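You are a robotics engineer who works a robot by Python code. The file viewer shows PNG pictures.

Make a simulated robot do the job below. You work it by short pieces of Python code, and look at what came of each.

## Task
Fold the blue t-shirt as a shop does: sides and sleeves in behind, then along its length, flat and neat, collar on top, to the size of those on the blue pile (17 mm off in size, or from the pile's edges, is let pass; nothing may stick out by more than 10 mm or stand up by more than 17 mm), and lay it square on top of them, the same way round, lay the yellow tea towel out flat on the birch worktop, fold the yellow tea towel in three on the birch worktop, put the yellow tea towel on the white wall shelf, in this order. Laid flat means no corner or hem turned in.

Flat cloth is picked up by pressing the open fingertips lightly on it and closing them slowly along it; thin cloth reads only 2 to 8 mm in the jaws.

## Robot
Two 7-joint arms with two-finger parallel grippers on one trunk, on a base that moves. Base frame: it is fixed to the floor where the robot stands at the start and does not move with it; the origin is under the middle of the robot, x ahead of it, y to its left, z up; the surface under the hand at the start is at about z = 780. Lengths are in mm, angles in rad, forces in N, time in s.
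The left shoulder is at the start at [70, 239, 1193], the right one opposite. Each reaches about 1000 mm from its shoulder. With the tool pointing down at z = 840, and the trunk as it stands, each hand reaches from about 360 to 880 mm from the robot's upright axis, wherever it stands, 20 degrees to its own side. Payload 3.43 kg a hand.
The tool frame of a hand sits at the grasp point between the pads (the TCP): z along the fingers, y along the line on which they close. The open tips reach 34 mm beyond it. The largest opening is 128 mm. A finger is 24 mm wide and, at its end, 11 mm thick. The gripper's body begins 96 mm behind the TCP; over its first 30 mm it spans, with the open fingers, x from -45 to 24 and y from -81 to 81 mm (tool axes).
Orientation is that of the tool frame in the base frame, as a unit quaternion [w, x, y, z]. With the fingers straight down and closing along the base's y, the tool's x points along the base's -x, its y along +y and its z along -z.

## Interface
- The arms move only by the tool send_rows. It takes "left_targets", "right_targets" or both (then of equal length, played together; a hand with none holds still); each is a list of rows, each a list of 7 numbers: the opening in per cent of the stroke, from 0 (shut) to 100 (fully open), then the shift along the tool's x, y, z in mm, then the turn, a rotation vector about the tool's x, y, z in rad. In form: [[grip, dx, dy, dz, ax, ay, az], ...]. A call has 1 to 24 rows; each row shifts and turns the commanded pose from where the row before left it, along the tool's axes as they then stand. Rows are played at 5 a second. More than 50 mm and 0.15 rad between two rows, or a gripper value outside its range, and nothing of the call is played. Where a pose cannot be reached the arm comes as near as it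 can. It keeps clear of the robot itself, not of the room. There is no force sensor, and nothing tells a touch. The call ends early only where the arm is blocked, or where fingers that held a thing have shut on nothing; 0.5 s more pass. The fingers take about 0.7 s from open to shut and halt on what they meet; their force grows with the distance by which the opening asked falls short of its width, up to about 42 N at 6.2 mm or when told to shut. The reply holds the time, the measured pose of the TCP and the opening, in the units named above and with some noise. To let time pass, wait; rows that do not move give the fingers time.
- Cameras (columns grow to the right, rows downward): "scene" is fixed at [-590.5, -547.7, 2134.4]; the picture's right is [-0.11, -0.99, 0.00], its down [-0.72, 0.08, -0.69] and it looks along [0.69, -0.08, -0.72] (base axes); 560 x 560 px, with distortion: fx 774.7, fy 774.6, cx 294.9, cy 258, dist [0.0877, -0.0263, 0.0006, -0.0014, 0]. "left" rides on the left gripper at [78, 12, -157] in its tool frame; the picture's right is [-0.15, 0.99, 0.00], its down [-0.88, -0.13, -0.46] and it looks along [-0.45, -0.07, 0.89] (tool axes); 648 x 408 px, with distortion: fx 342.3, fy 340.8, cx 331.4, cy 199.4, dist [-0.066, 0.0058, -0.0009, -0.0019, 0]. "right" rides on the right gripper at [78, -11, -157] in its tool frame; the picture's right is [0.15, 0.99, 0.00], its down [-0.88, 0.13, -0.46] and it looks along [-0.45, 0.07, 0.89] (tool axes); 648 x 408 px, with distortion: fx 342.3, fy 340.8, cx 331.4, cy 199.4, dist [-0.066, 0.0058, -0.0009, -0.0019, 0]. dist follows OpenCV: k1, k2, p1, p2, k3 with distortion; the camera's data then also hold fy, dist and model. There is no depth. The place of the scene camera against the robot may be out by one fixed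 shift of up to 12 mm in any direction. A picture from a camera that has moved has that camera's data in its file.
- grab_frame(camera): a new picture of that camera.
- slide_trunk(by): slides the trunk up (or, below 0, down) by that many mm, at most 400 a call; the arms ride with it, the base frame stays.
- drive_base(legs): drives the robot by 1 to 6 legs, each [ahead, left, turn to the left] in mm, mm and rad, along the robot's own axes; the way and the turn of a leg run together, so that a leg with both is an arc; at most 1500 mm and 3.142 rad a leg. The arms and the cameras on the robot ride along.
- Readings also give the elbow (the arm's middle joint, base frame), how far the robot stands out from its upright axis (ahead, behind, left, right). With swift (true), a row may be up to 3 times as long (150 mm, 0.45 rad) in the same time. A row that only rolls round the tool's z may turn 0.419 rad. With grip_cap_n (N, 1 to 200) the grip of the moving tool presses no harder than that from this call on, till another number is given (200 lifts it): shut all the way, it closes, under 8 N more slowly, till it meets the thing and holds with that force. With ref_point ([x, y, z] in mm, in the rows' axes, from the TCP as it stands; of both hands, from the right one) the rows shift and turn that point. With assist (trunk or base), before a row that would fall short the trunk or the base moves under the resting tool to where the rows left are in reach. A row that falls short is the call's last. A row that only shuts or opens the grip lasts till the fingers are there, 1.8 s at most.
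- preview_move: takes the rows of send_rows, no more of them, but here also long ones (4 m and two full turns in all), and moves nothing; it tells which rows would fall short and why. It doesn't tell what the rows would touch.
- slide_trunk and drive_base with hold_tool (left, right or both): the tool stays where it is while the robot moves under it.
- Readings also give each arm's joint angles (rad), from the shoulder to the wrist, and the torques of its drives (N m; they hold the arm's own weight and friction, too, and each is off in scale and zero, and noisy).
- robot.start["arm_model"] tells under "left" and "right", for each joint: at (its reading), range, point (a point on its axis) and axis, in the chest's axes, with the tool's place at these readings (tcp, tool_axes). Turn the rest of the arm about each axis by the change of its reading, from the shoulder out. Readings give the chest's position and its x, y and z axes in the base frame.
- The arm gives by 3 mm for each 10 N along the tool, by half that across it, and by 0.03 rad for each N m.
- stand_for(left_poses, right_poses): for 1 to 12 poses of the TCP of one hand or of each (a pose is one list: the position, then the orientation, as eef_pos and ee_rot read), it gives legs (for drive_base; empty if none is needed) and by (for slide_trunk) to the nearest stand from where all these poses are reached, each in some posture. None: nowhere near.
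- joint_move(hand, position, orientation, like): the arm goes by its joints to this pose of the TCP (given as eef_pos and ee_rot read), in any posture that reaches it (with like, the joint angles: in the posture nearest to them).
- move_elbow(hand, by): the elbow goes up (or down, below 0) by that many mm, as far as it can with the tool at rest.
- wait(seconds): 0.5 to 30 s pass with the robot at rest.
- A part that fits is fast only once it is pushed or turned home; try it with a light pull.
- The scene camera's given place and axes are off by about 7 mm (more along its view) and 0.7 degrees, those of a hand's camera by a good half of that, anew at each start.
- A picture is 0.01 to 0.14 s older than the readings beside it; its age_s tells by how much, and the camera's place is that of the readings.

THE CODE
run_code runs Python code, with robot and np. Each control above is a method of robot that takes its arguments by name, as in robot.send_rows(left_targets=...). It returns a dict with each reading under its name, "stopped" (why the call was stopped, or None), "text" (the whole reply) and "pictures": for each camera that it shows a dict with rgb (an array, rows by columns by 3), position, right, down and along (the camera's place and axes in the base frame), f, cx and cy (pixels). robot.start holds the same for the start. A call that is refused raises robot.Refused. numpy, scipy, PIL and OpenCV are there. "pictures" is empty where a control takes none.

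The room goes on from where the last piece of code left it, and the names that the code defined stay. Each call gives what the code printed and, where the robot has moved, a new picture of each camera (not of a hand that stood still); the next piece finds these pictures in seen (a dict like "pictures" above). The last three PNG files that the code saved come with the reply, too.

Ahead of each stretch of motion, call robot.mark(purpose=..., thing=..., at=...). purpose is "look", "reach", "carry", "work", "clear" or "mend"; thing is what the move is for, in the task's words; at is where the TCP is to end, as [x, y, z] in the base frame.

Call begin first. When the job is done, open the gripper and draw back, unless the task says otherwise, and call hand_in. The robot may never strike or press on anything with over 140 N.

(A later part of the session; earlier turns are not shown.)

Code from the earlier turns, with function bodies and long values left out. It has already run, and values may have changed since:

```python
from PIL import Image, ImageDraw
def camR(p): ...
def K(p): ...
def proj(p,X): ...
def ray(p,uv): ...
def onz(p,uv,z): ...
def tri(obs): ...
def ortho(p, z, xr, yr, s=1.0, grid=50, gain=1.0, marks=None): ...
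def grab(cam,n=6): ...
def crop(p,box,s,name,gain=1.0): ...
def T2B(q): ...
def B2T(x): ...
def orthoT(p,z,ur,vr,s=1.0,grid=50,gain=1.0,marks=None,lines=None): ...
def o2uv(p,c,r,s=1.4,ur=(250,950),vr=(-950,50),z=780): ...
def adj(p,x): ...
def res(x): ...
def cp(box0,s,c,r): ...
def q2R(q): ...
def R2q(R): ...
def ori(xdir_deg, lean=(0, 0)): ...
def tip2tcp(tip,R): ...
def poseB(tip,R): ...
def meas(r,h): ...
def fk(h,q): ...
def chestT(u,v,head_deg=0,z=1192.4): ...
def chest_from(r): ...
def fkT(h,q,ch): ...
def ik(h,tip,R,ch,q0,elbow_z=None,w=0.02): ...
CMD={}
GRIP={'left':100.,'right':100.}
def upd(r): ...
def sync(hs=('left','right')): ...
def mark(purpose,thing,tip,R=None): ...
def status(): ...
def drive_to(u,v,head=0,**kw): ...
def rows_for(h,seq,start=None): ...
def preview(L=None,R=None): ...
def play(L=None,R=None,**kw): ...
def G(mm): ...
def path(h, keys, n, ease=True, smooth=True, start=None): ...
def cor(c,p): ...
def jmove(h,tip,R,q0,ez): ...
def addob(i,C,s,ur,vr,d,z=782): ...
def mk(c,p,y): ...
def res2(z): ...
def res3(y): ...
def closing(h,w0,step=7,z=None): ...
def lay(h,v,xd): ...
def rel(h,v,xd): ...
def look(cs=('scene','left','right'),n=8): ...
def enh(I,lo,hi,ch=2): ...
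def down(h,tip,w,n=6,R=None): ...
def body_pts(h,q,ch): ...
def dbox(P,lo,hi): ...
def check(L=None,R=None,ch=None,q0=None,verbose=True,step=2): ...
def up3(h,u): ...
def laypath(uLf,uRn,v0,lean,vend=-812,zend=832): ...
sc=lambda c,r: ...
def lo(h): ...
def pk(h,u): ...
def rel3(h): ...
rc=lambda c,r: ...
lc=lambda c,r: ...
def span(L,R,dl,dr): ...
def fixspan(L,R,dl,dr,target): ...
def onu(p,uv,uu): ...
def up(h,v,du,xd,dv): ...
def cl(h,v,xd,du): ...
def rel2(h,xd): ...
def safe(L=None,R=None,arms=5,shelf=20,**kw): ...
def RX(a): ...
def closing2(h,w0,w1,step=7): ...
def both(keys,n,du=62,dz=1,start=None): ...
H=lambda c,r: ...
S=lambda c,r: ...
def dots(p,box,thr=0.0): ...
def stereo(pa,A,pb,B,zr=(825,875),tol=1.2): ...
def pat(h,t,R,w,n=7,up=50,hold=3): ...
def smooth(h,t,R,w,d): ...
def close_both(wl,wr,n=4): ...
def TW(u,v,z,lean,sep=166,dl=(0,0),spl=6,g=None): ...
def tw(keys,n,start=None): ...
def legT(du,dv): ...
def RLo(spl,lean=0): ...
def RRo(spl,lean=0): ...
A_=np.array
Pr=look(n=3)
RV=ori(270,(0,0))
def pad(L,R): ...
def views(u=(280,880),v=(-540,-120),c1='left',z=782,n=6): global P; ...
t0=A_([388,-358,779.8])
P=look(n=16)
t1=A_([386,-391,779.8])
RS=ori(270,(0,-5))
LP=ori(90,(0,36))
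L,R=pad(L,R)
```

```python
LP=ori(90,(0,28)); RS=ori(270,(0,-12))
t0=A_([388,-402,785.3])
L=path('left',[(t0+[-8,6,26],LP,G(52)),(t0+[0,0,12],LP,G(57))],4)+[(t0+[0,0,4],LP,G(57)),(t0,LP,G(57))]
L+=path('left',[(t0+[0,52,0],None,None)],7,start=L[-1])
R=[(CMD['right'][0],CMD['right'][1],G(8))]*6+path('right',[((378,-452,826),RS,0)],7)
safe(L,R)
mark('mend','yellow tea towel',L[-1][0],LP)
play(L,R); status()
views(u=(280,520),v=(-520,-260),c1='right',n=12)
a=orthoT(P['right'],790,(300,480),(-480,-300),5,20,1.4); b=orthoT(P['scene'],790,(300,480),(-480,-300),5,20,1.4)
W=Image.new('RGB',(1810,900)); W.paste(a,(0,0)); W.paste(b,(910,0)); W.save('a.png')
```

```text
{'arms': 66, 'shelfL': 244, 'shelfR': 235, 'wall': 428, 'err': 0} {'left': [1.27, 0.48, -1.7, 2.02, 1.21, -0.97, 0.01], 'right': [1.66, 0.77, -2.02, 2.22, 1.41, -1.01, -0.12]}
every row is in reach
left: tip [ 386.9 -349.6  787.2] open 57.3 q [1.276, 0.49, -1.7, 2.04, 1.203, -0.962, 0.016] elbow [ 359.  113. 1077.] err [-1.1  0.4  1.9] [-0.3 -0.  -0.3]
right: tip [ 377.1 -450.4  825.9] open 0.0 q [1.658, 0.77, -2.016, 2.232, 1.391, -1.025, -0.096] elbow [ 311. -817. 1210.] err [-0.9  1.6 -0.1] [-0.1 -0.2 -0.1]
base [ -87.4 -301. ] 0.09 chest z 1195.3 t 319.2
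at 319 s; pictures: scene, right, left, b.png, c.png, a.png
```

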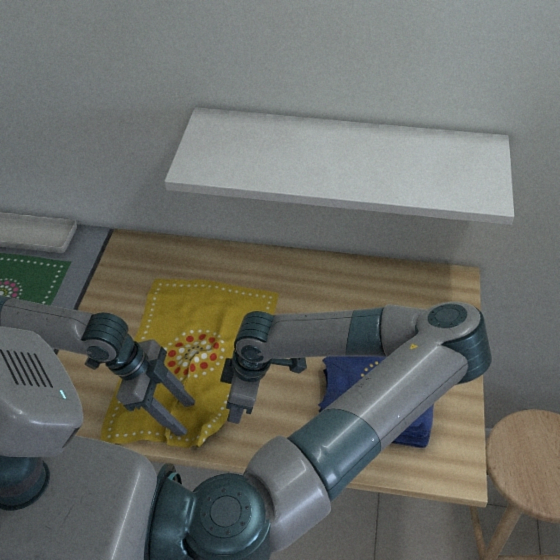

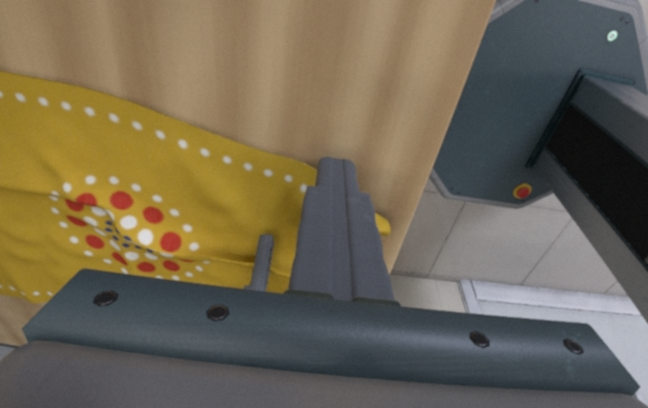

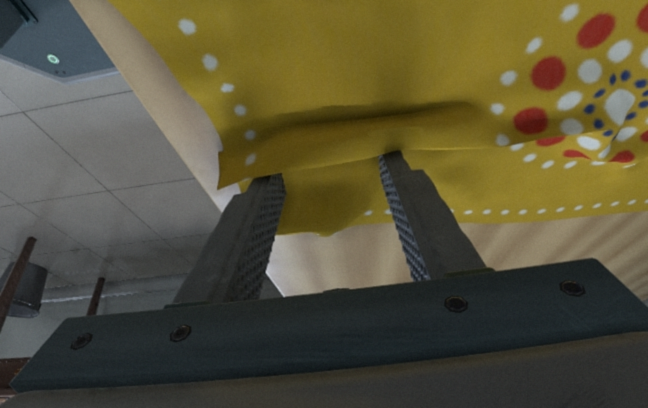

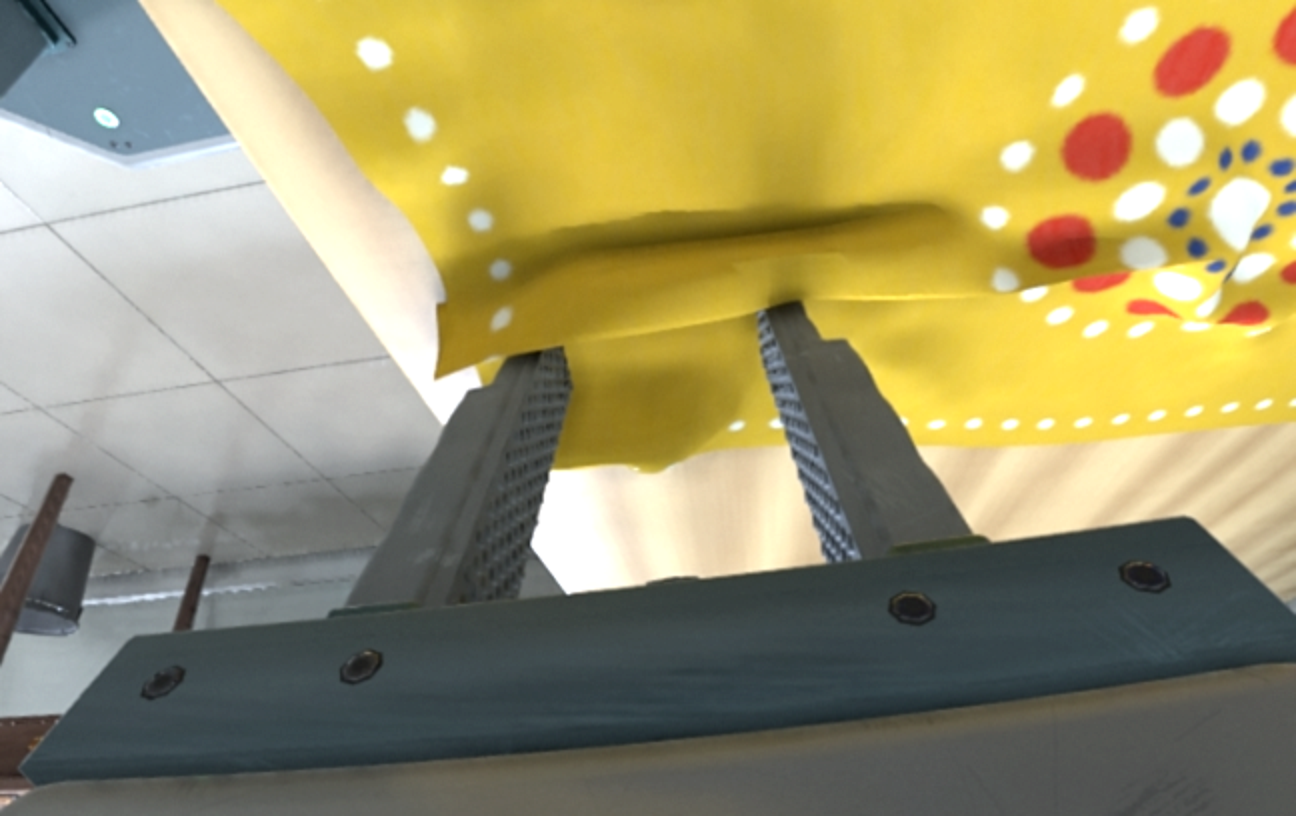

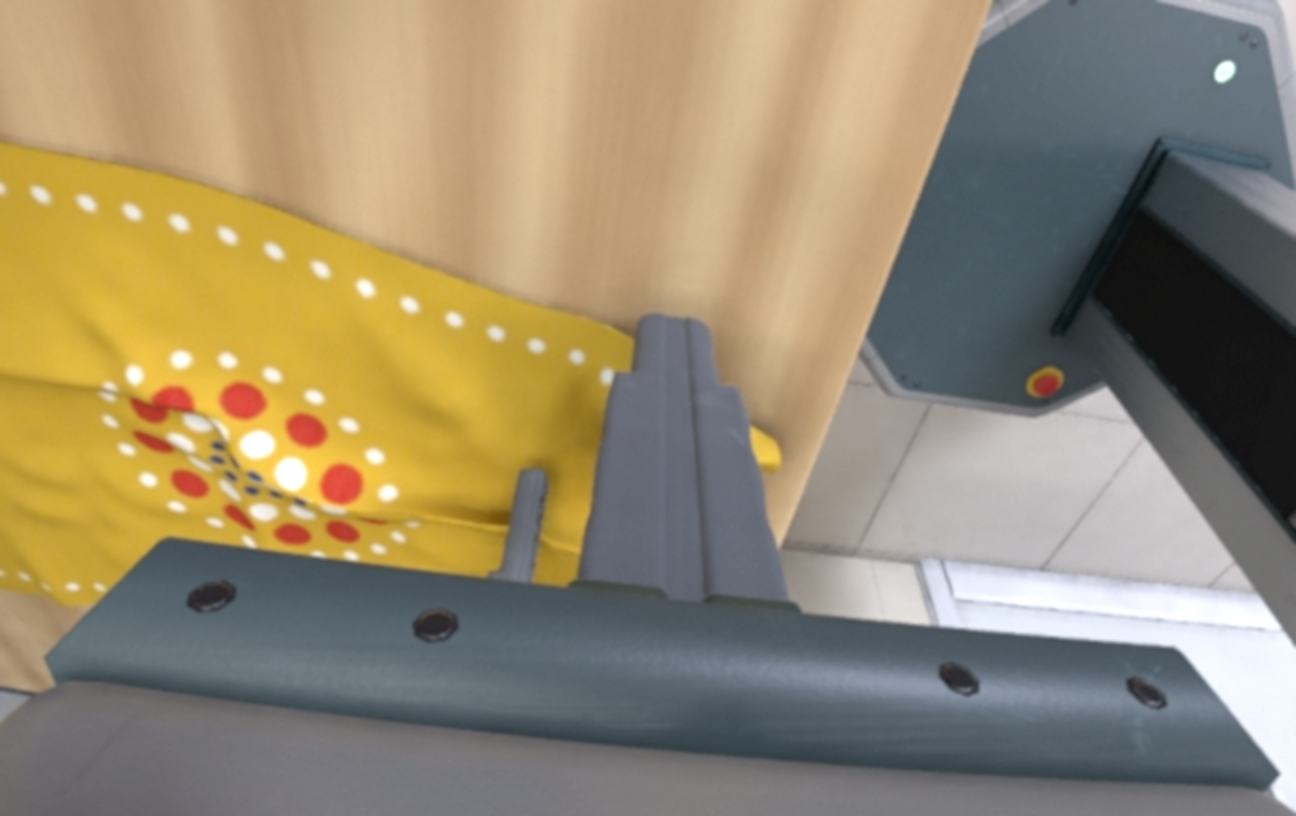

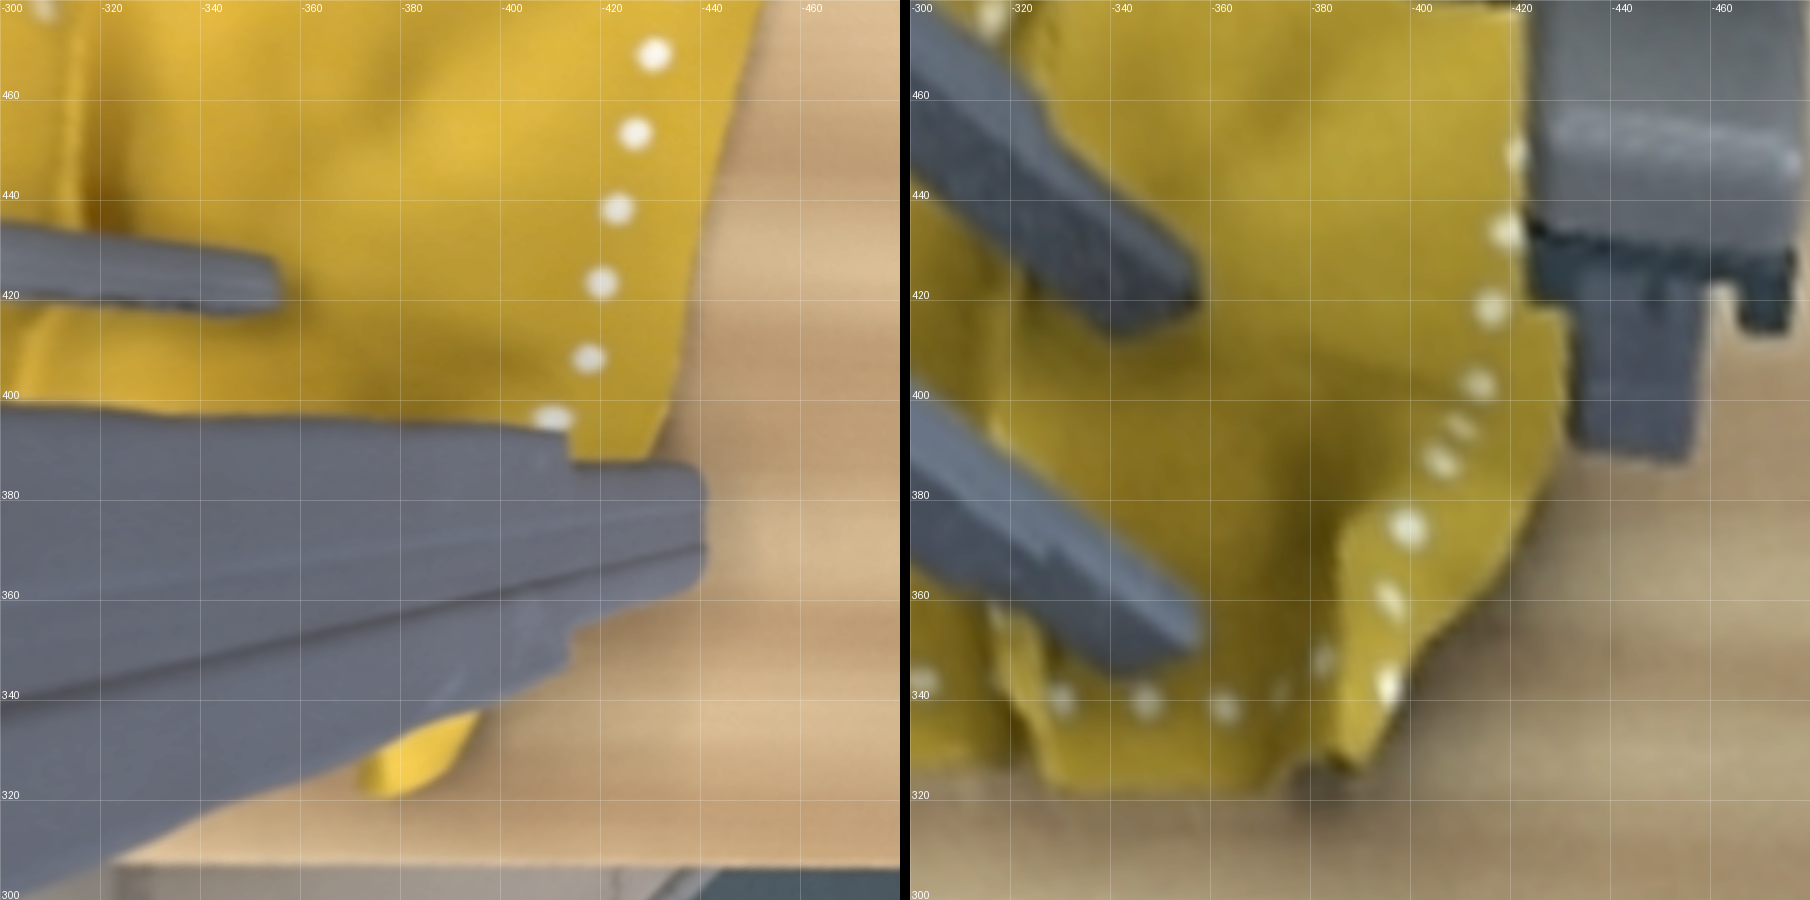

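```python
t0=A_([366,-408,782.3])
R=path('right',[((369,-418,820),None,None),((366,-402,806),None,None)],4)+[(A_([366,-404,796.]),RS,0),(A_([366,-407,788.]),RS,0),(t0+[0,-1,0],RS,0)]
R+=path('right',[(t0+[0,-17,0],None,None)],4,start=R[-1])
safe(None,R)
mark('mend','yellow tea towel',R[-1][0],RS)
play(R=R); status()
P=look(n=12)
a=orthoT(P['right'],785,(300,480),(-480,-300),5,20,1.4); b=orthoT(P['scene'],785,(300,480),(-480,-300),5,20,1.4)
W=Image.new('RGB',(1810,900)); W.paste(a,(0,0)); W.paste(b,(910,0)); W.save('a.png')
crop(P['left'],(150,100,480,300),4,'b.png',1.8)
```

```text
{'arms': 39, 'shelfL': 254, 'shelfR': 230, 'wall': 431, 'err': 0} {'left': [1.28, 0.49, -1.7, 2.04, 1.2, -0.96, 0.02], 'right': [1.56, 0.7, -2.04, 2.2, 1.27, -0.99, -0.01]}
every row is in reach
left: tip [ 387.  -349.2  787.2] open 57.3 q [1.278, 0.49, -1.7, 2.04, 1.204, -0.962, 0.016] elbow [ 359.  113. 1077.] err [-1.   0.8  1.9] [-0.3  0.  -0.2]
right: tip [ 365.5 -421.5  784.3] open 0.0 q [1.571, 0.689, -2.037, 2.218, 1.262, -0.991, 0.017] elbow [ 333. -789. 1180.] err [-0.5  3.5  2. ] [ 0.2 -0.3  0. ]
base [ -87.4 -301. ] 0.09 chest z 1194.4 t 321.9
at 322 s; pictures: scene, right, a.png, b.png
```

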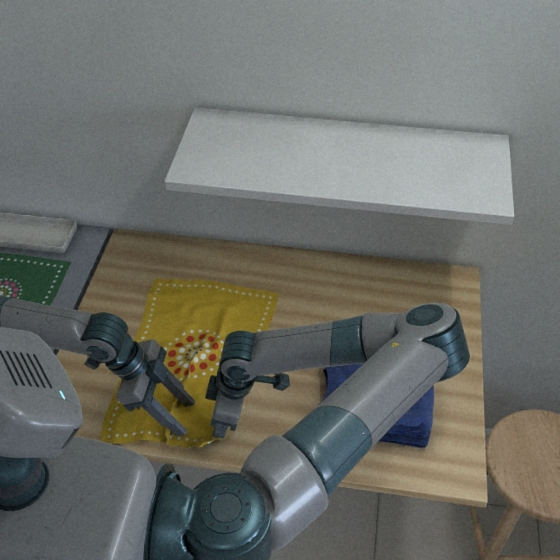

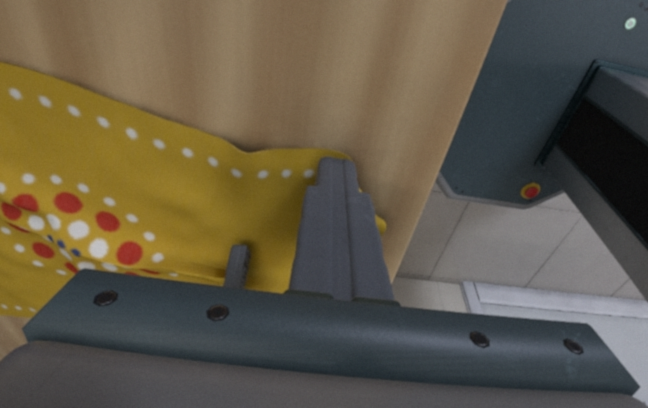

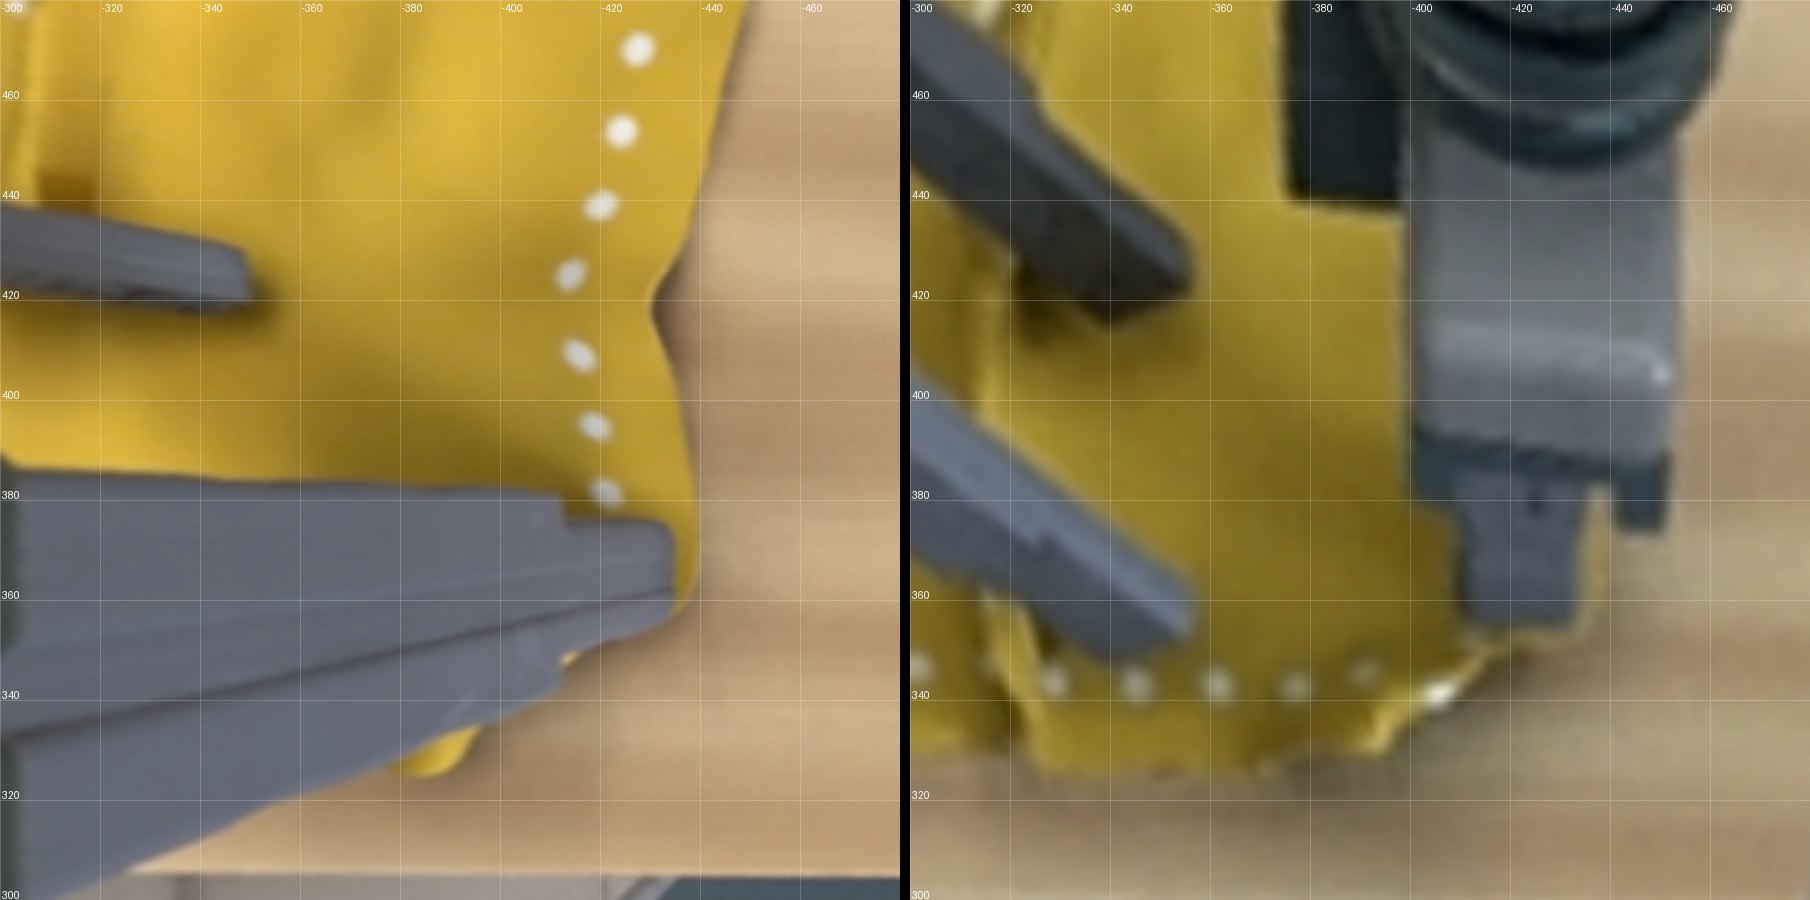

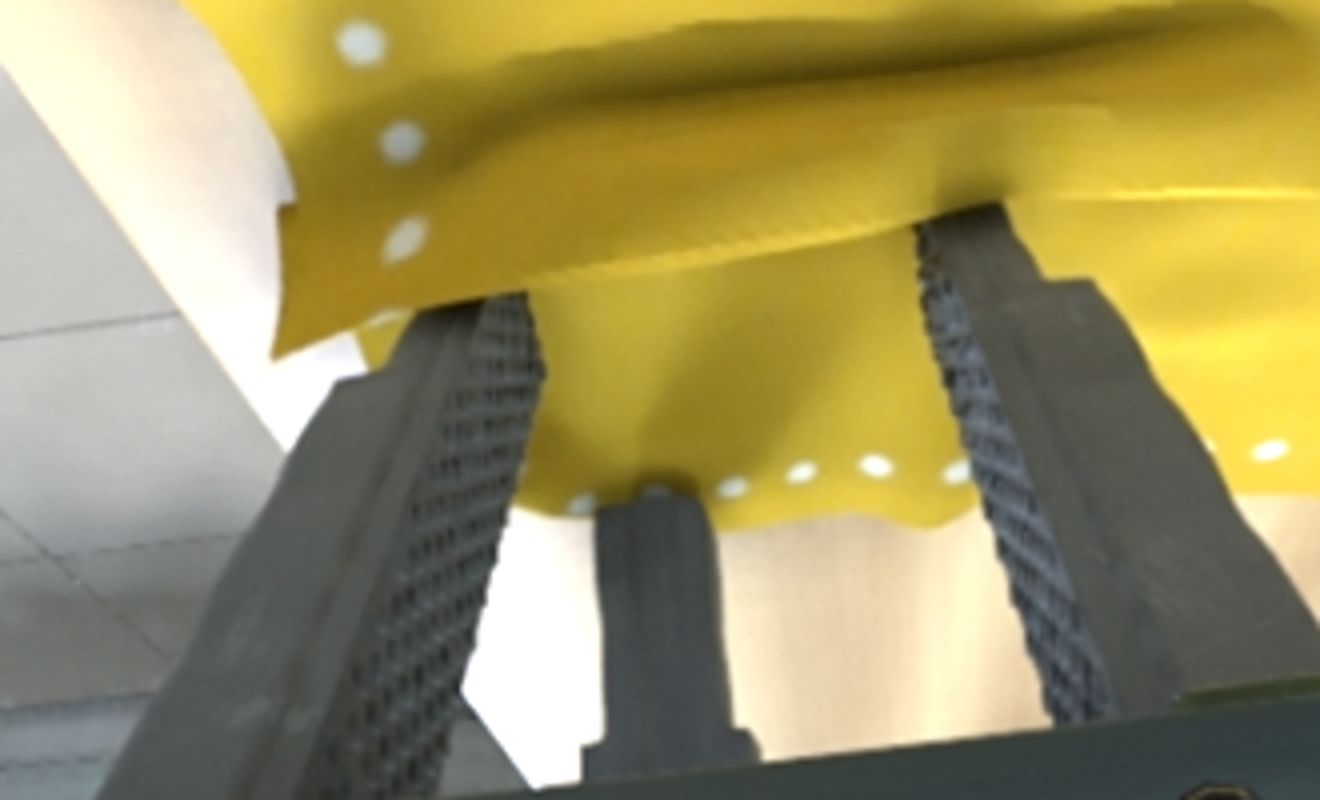

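```python
tL=CMD['left'][0]
L=[(tL+[0,2,8],LP,G(57))]+path('left',[((395,-330,830),None,None),((430,-290,880),ori(90,(0,22)),G(50))],8,start=(tL+[0,2,8],LP,G(57)))
t1=A_([312,-468,782.3])
R=[(CMD['right'][0],RS,0)]*2+path('right',[((350,-456,782.3),None,None),(t1,None,None)],10)
L,R=pad(L,R)
safe(L,R)
mark('mend','yellow tea towel',t1,RS)
play(L,R); status()
P=look(n=12)
a=orthoT(P['right'],782,(250,430),(-540,-360),5,20,1.4); b=orthoT(P['scene'],782,(250,430),(-540,-360),5,20,1.4)
W=Image.new('RGB',(1810,900)); W.paste(a,(0,0)); W.paste(b,(910,0)); W.save('a.png')
crop(P['left'],(0,0,648,408),2,'b.png',1.8)
```

```text
{'arms': 60, 'shelfL': 171, 'shelfR': 239, 'wall': 386, 'err': 0} {'left': [1.48, 0.56, -1.63, 2.02, 1.49, -1.12, -0.12], 'right': [1.56, 0.83, -2.09, 2.37, 1.16, -1.01, 0.04]}
every row is in reach
left: tip [ 428.9 -289.1  881. ] open 50.2 q [1.473, 0.574, -1.623, 2.037, 1.494, -1.127, -0.115] elbow [ 359.  145. 1156.] err [-1.1  0.9  1. ] [-0.3  0.1 -0.2]
right: tip [ 311.7 -465.5  784.1] open 0.0 q [1.559, 0.827, -2.082, 2.384, 1.148, -1.019, 0.068] elbow [ 295. -836. 1175.] err [-0.3  2.5  1.8] [-0.  -0.2 -0.1]
base [ -87.4 -301. ] 0.09 chest z 1194.4 t 324.8
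at 325 s; pictures: scene, right, left, a.png, b.png
```

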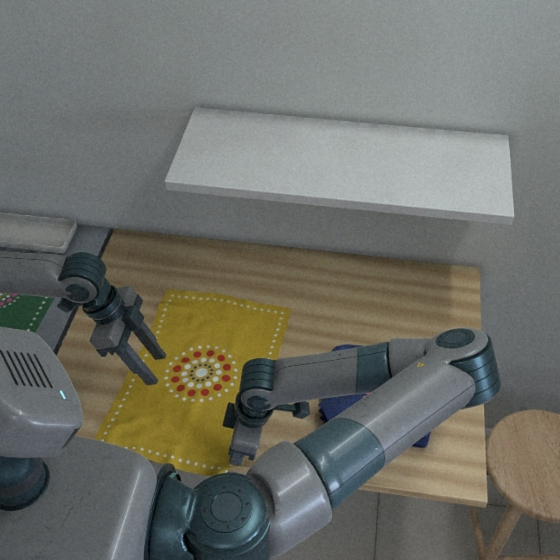

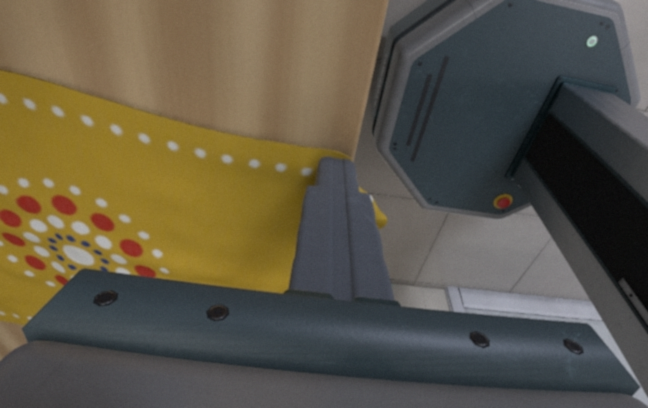

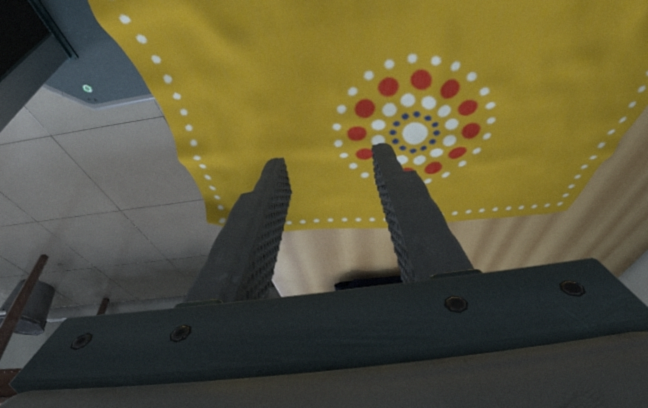

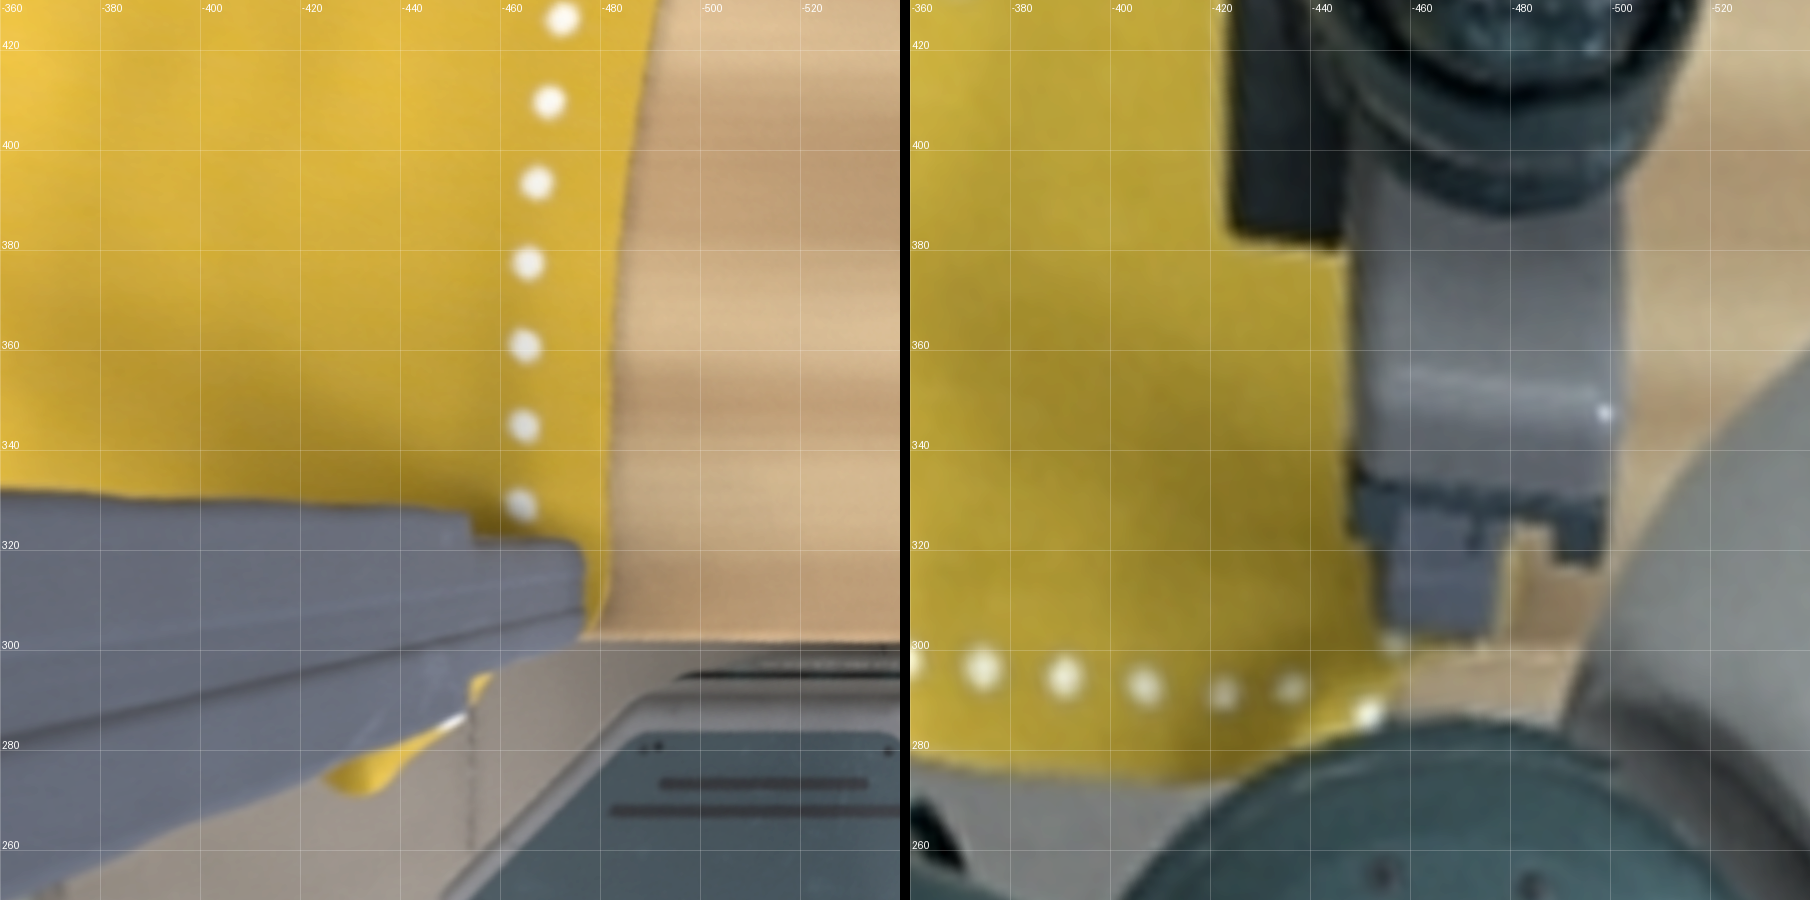

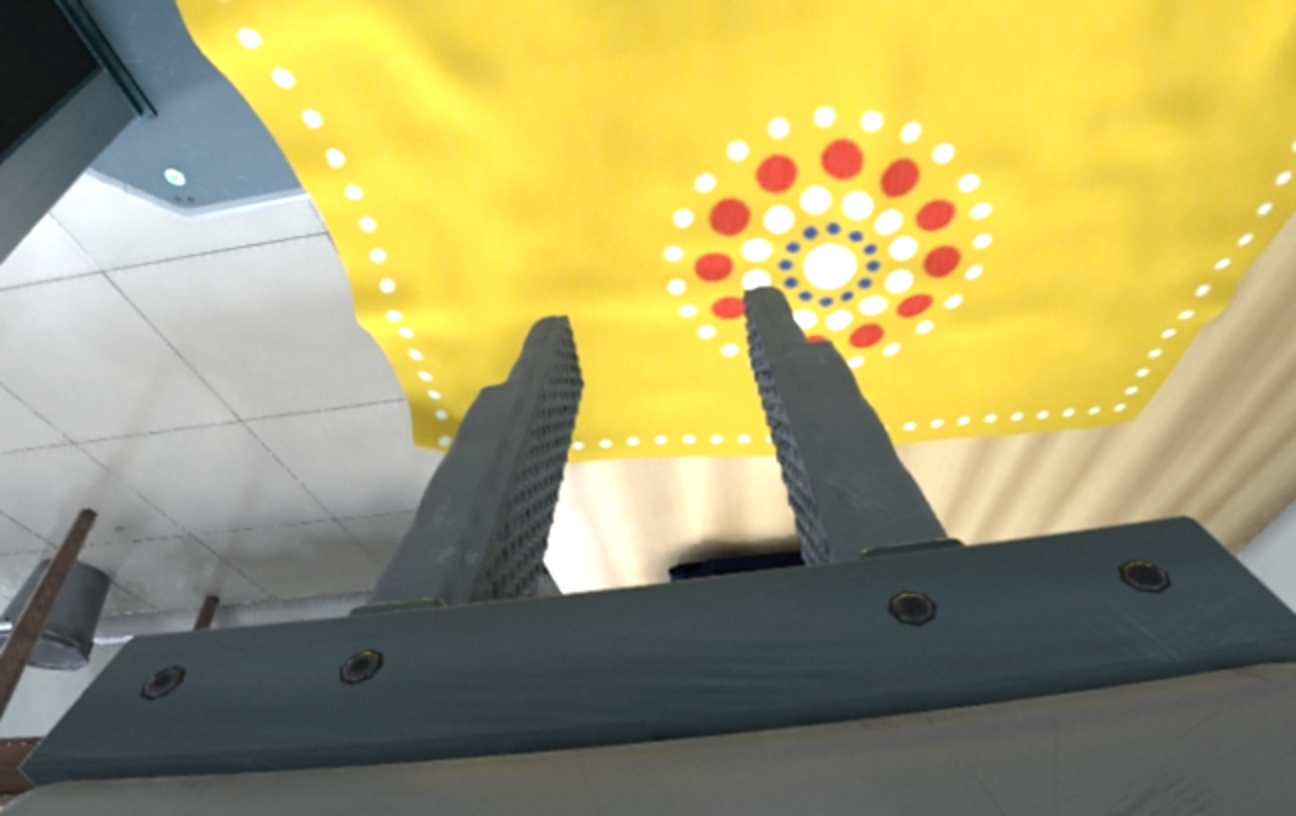

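```python
t1=A_([358,-466,782.3])
R=path('right',[(t1,None,None)],8)
mark('mend','yellow tea towel',t1,RS)
play(R=R); status()
P=look(n=12)
a=orthoT(P['right'],782,(280,460),(-540,-360),5,20,1.4); b=orthoT(P['scene'],782,(280,460),(-540,-360),5,20,1.4)
W=Image.new('RGB',(1810,900)); W.paste(a,(0,0)); W.paste(b,(910,0)); W.save('a.png')
crop(P['left'],(150,130,380,280),5,'b.png',1.8)
```

```text
left: tip [ 428.7 -289.1  881.1] open 50.2 q [1.473, 0.574, -1.623, 2.037, 1.494, -1.127, -0.115] elbow [ 359.  145. 1156.] err [-1.3  0.9  1.1] [-0.3  0.1 -0.2]
right: tip [ 356.  -463.8  784.2] open 0.0 q [1.581, 0.799, -2.061, 2.251, 1.272, -0.99, -0.068] elbow [ 304. -826. 1183.] err [-2.   2.2  1.9] [-0.1  0.2  0.1]
base [ -87.4 -301. ] 0.09 chest z 1194.3 t 326.9
at 327 s; pictures: scene, right, a.png, b.png
```

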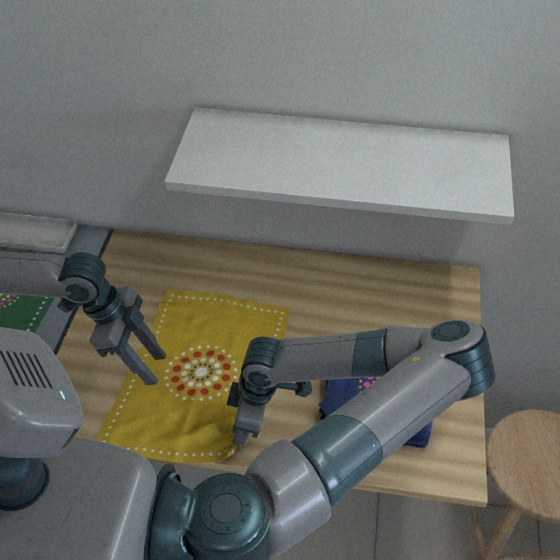

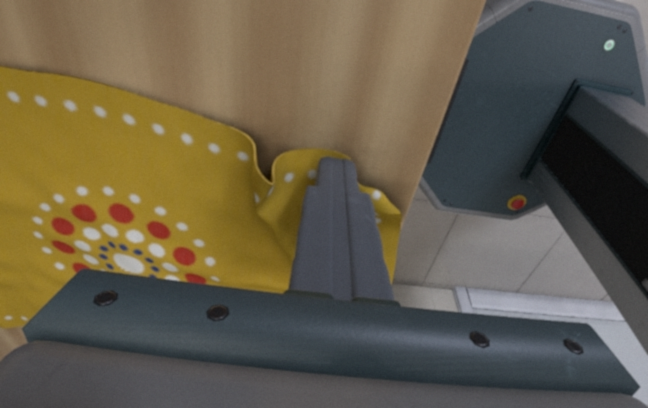

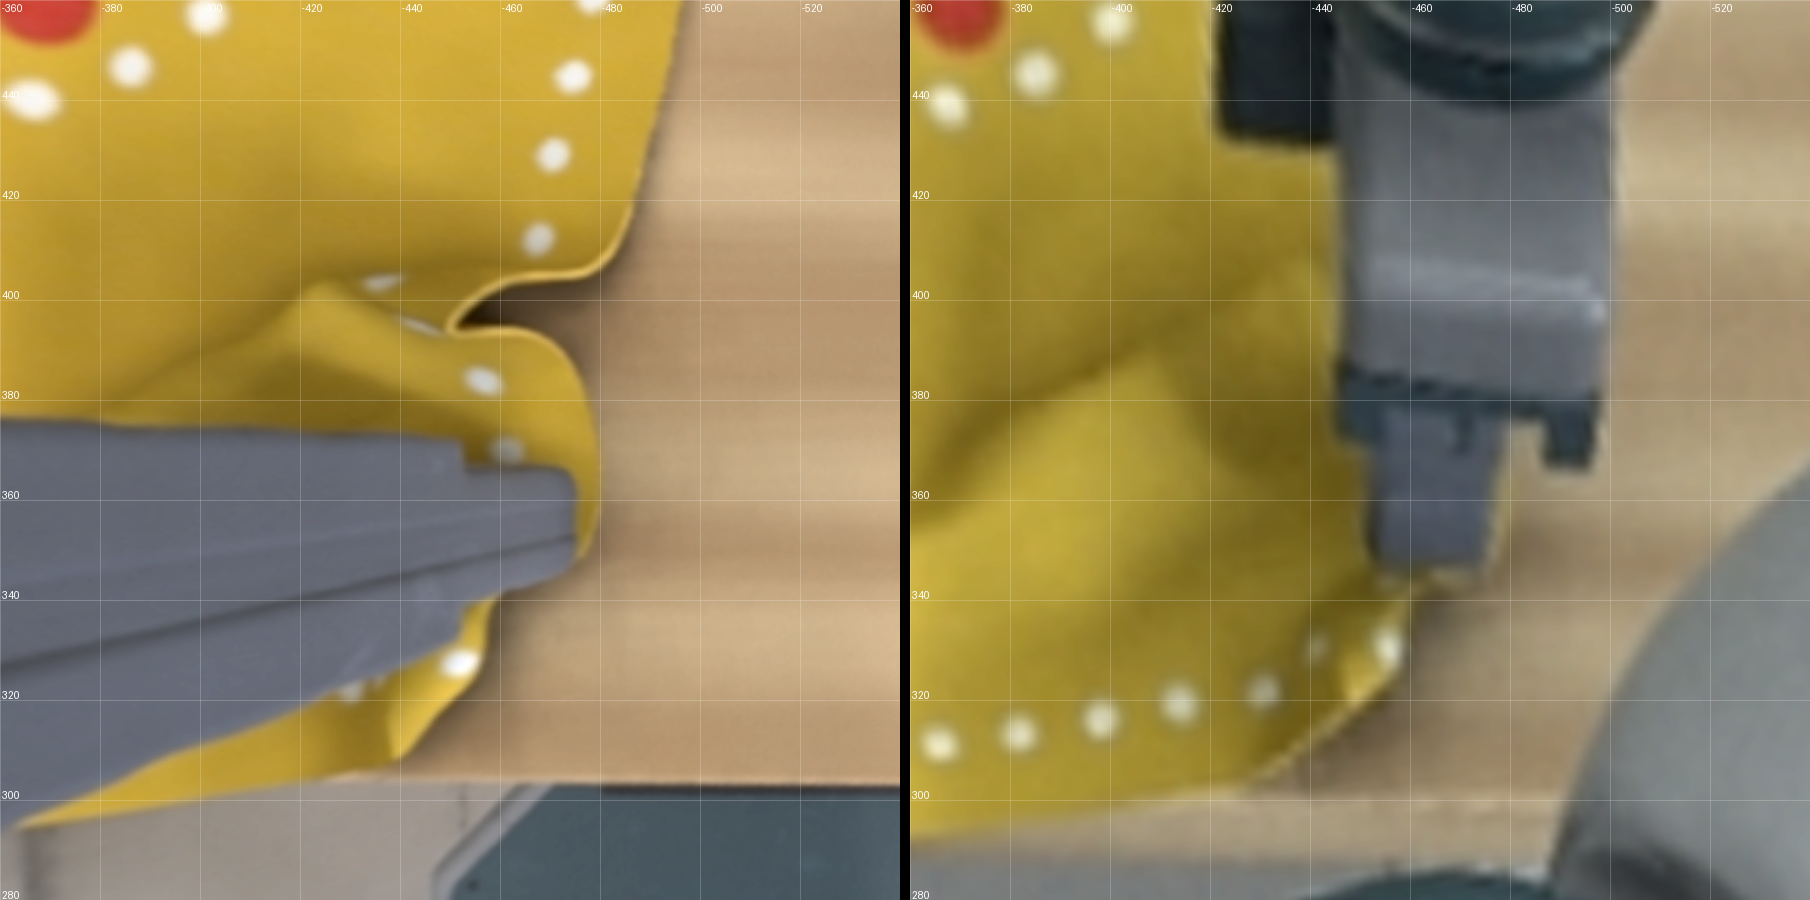

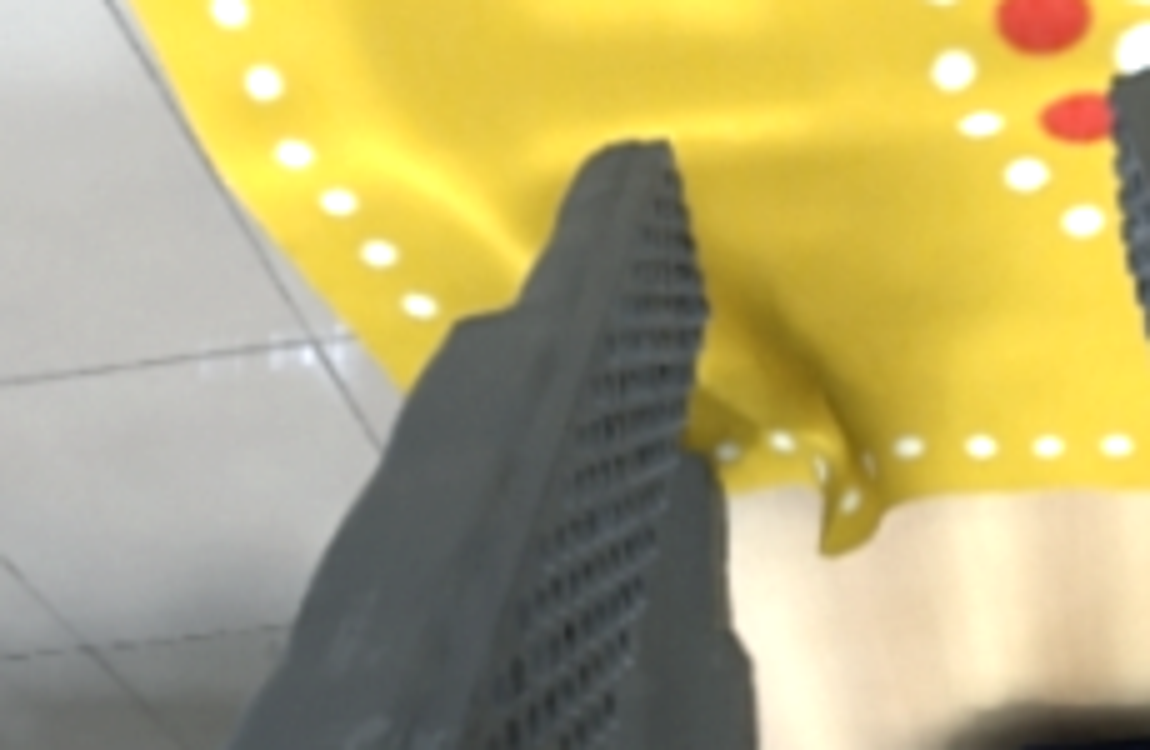

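```python
RS2=ori(270,(0,-24))
R=[(CMD['right'][0]+[0,0,9],RS,0)]
R+=path('right',[((350,-478,806),ori(270,(0,-18)),G(30)),((335,-492,812),RS2,G(60))],5,start=R[-1])
safe(None,R)
play(R=R); status()
P=look(n=16)
a=orthoT(P['right'],782,(280,460),(-540,-360),5,20,1.4); b=orthoT(P['scene'],782,(280,460),(-540,-360),5,20,1.4)
W=Image.new('RGB',(1810,900)); W.paste(a,(0,0)); W.paste(b,(910,0)); W.save('a.png')
crop(P['right'],(220,90,440,260),6,'b.png',1.5)
```

```text
{'arms': 159, 'shelfL': 173, 'shelfR': 263, 'wall': 390, 'err': 0} {'left': [1.47, 0.57, -1.62, 2.04, 1.49, -1.13, -0.12], 'right': [1.59, 1.05, -2.05, 2.3, 1.4, -0.82, -0.34]}
every row is in reach
left: tip [ 428.8 -289.6  881.1] open 50.2 q [1.47, 0.574, -1.623, 2.037, 1.491, -1.126, -0.117] elbow [ 359.  145. 1156.] err [-1.2  0.4  1.1] [-0.3  0.1 -0.2]
right: tip [ 334.  -490.2  812. ] open 60.5 q [1.595, 1.042, -2.066, 2.316, 1.37, -0.819, -0.307] elbow [ 226. -895. 1187.] err [-1.   1.8  0. ] [-0.1 -0.  -0.1]
base [ -87.4 -301. ] 0.09 chest z 1195.7 t 328.5
at 328 s; pictures: scene, right, a.png, b.png
```

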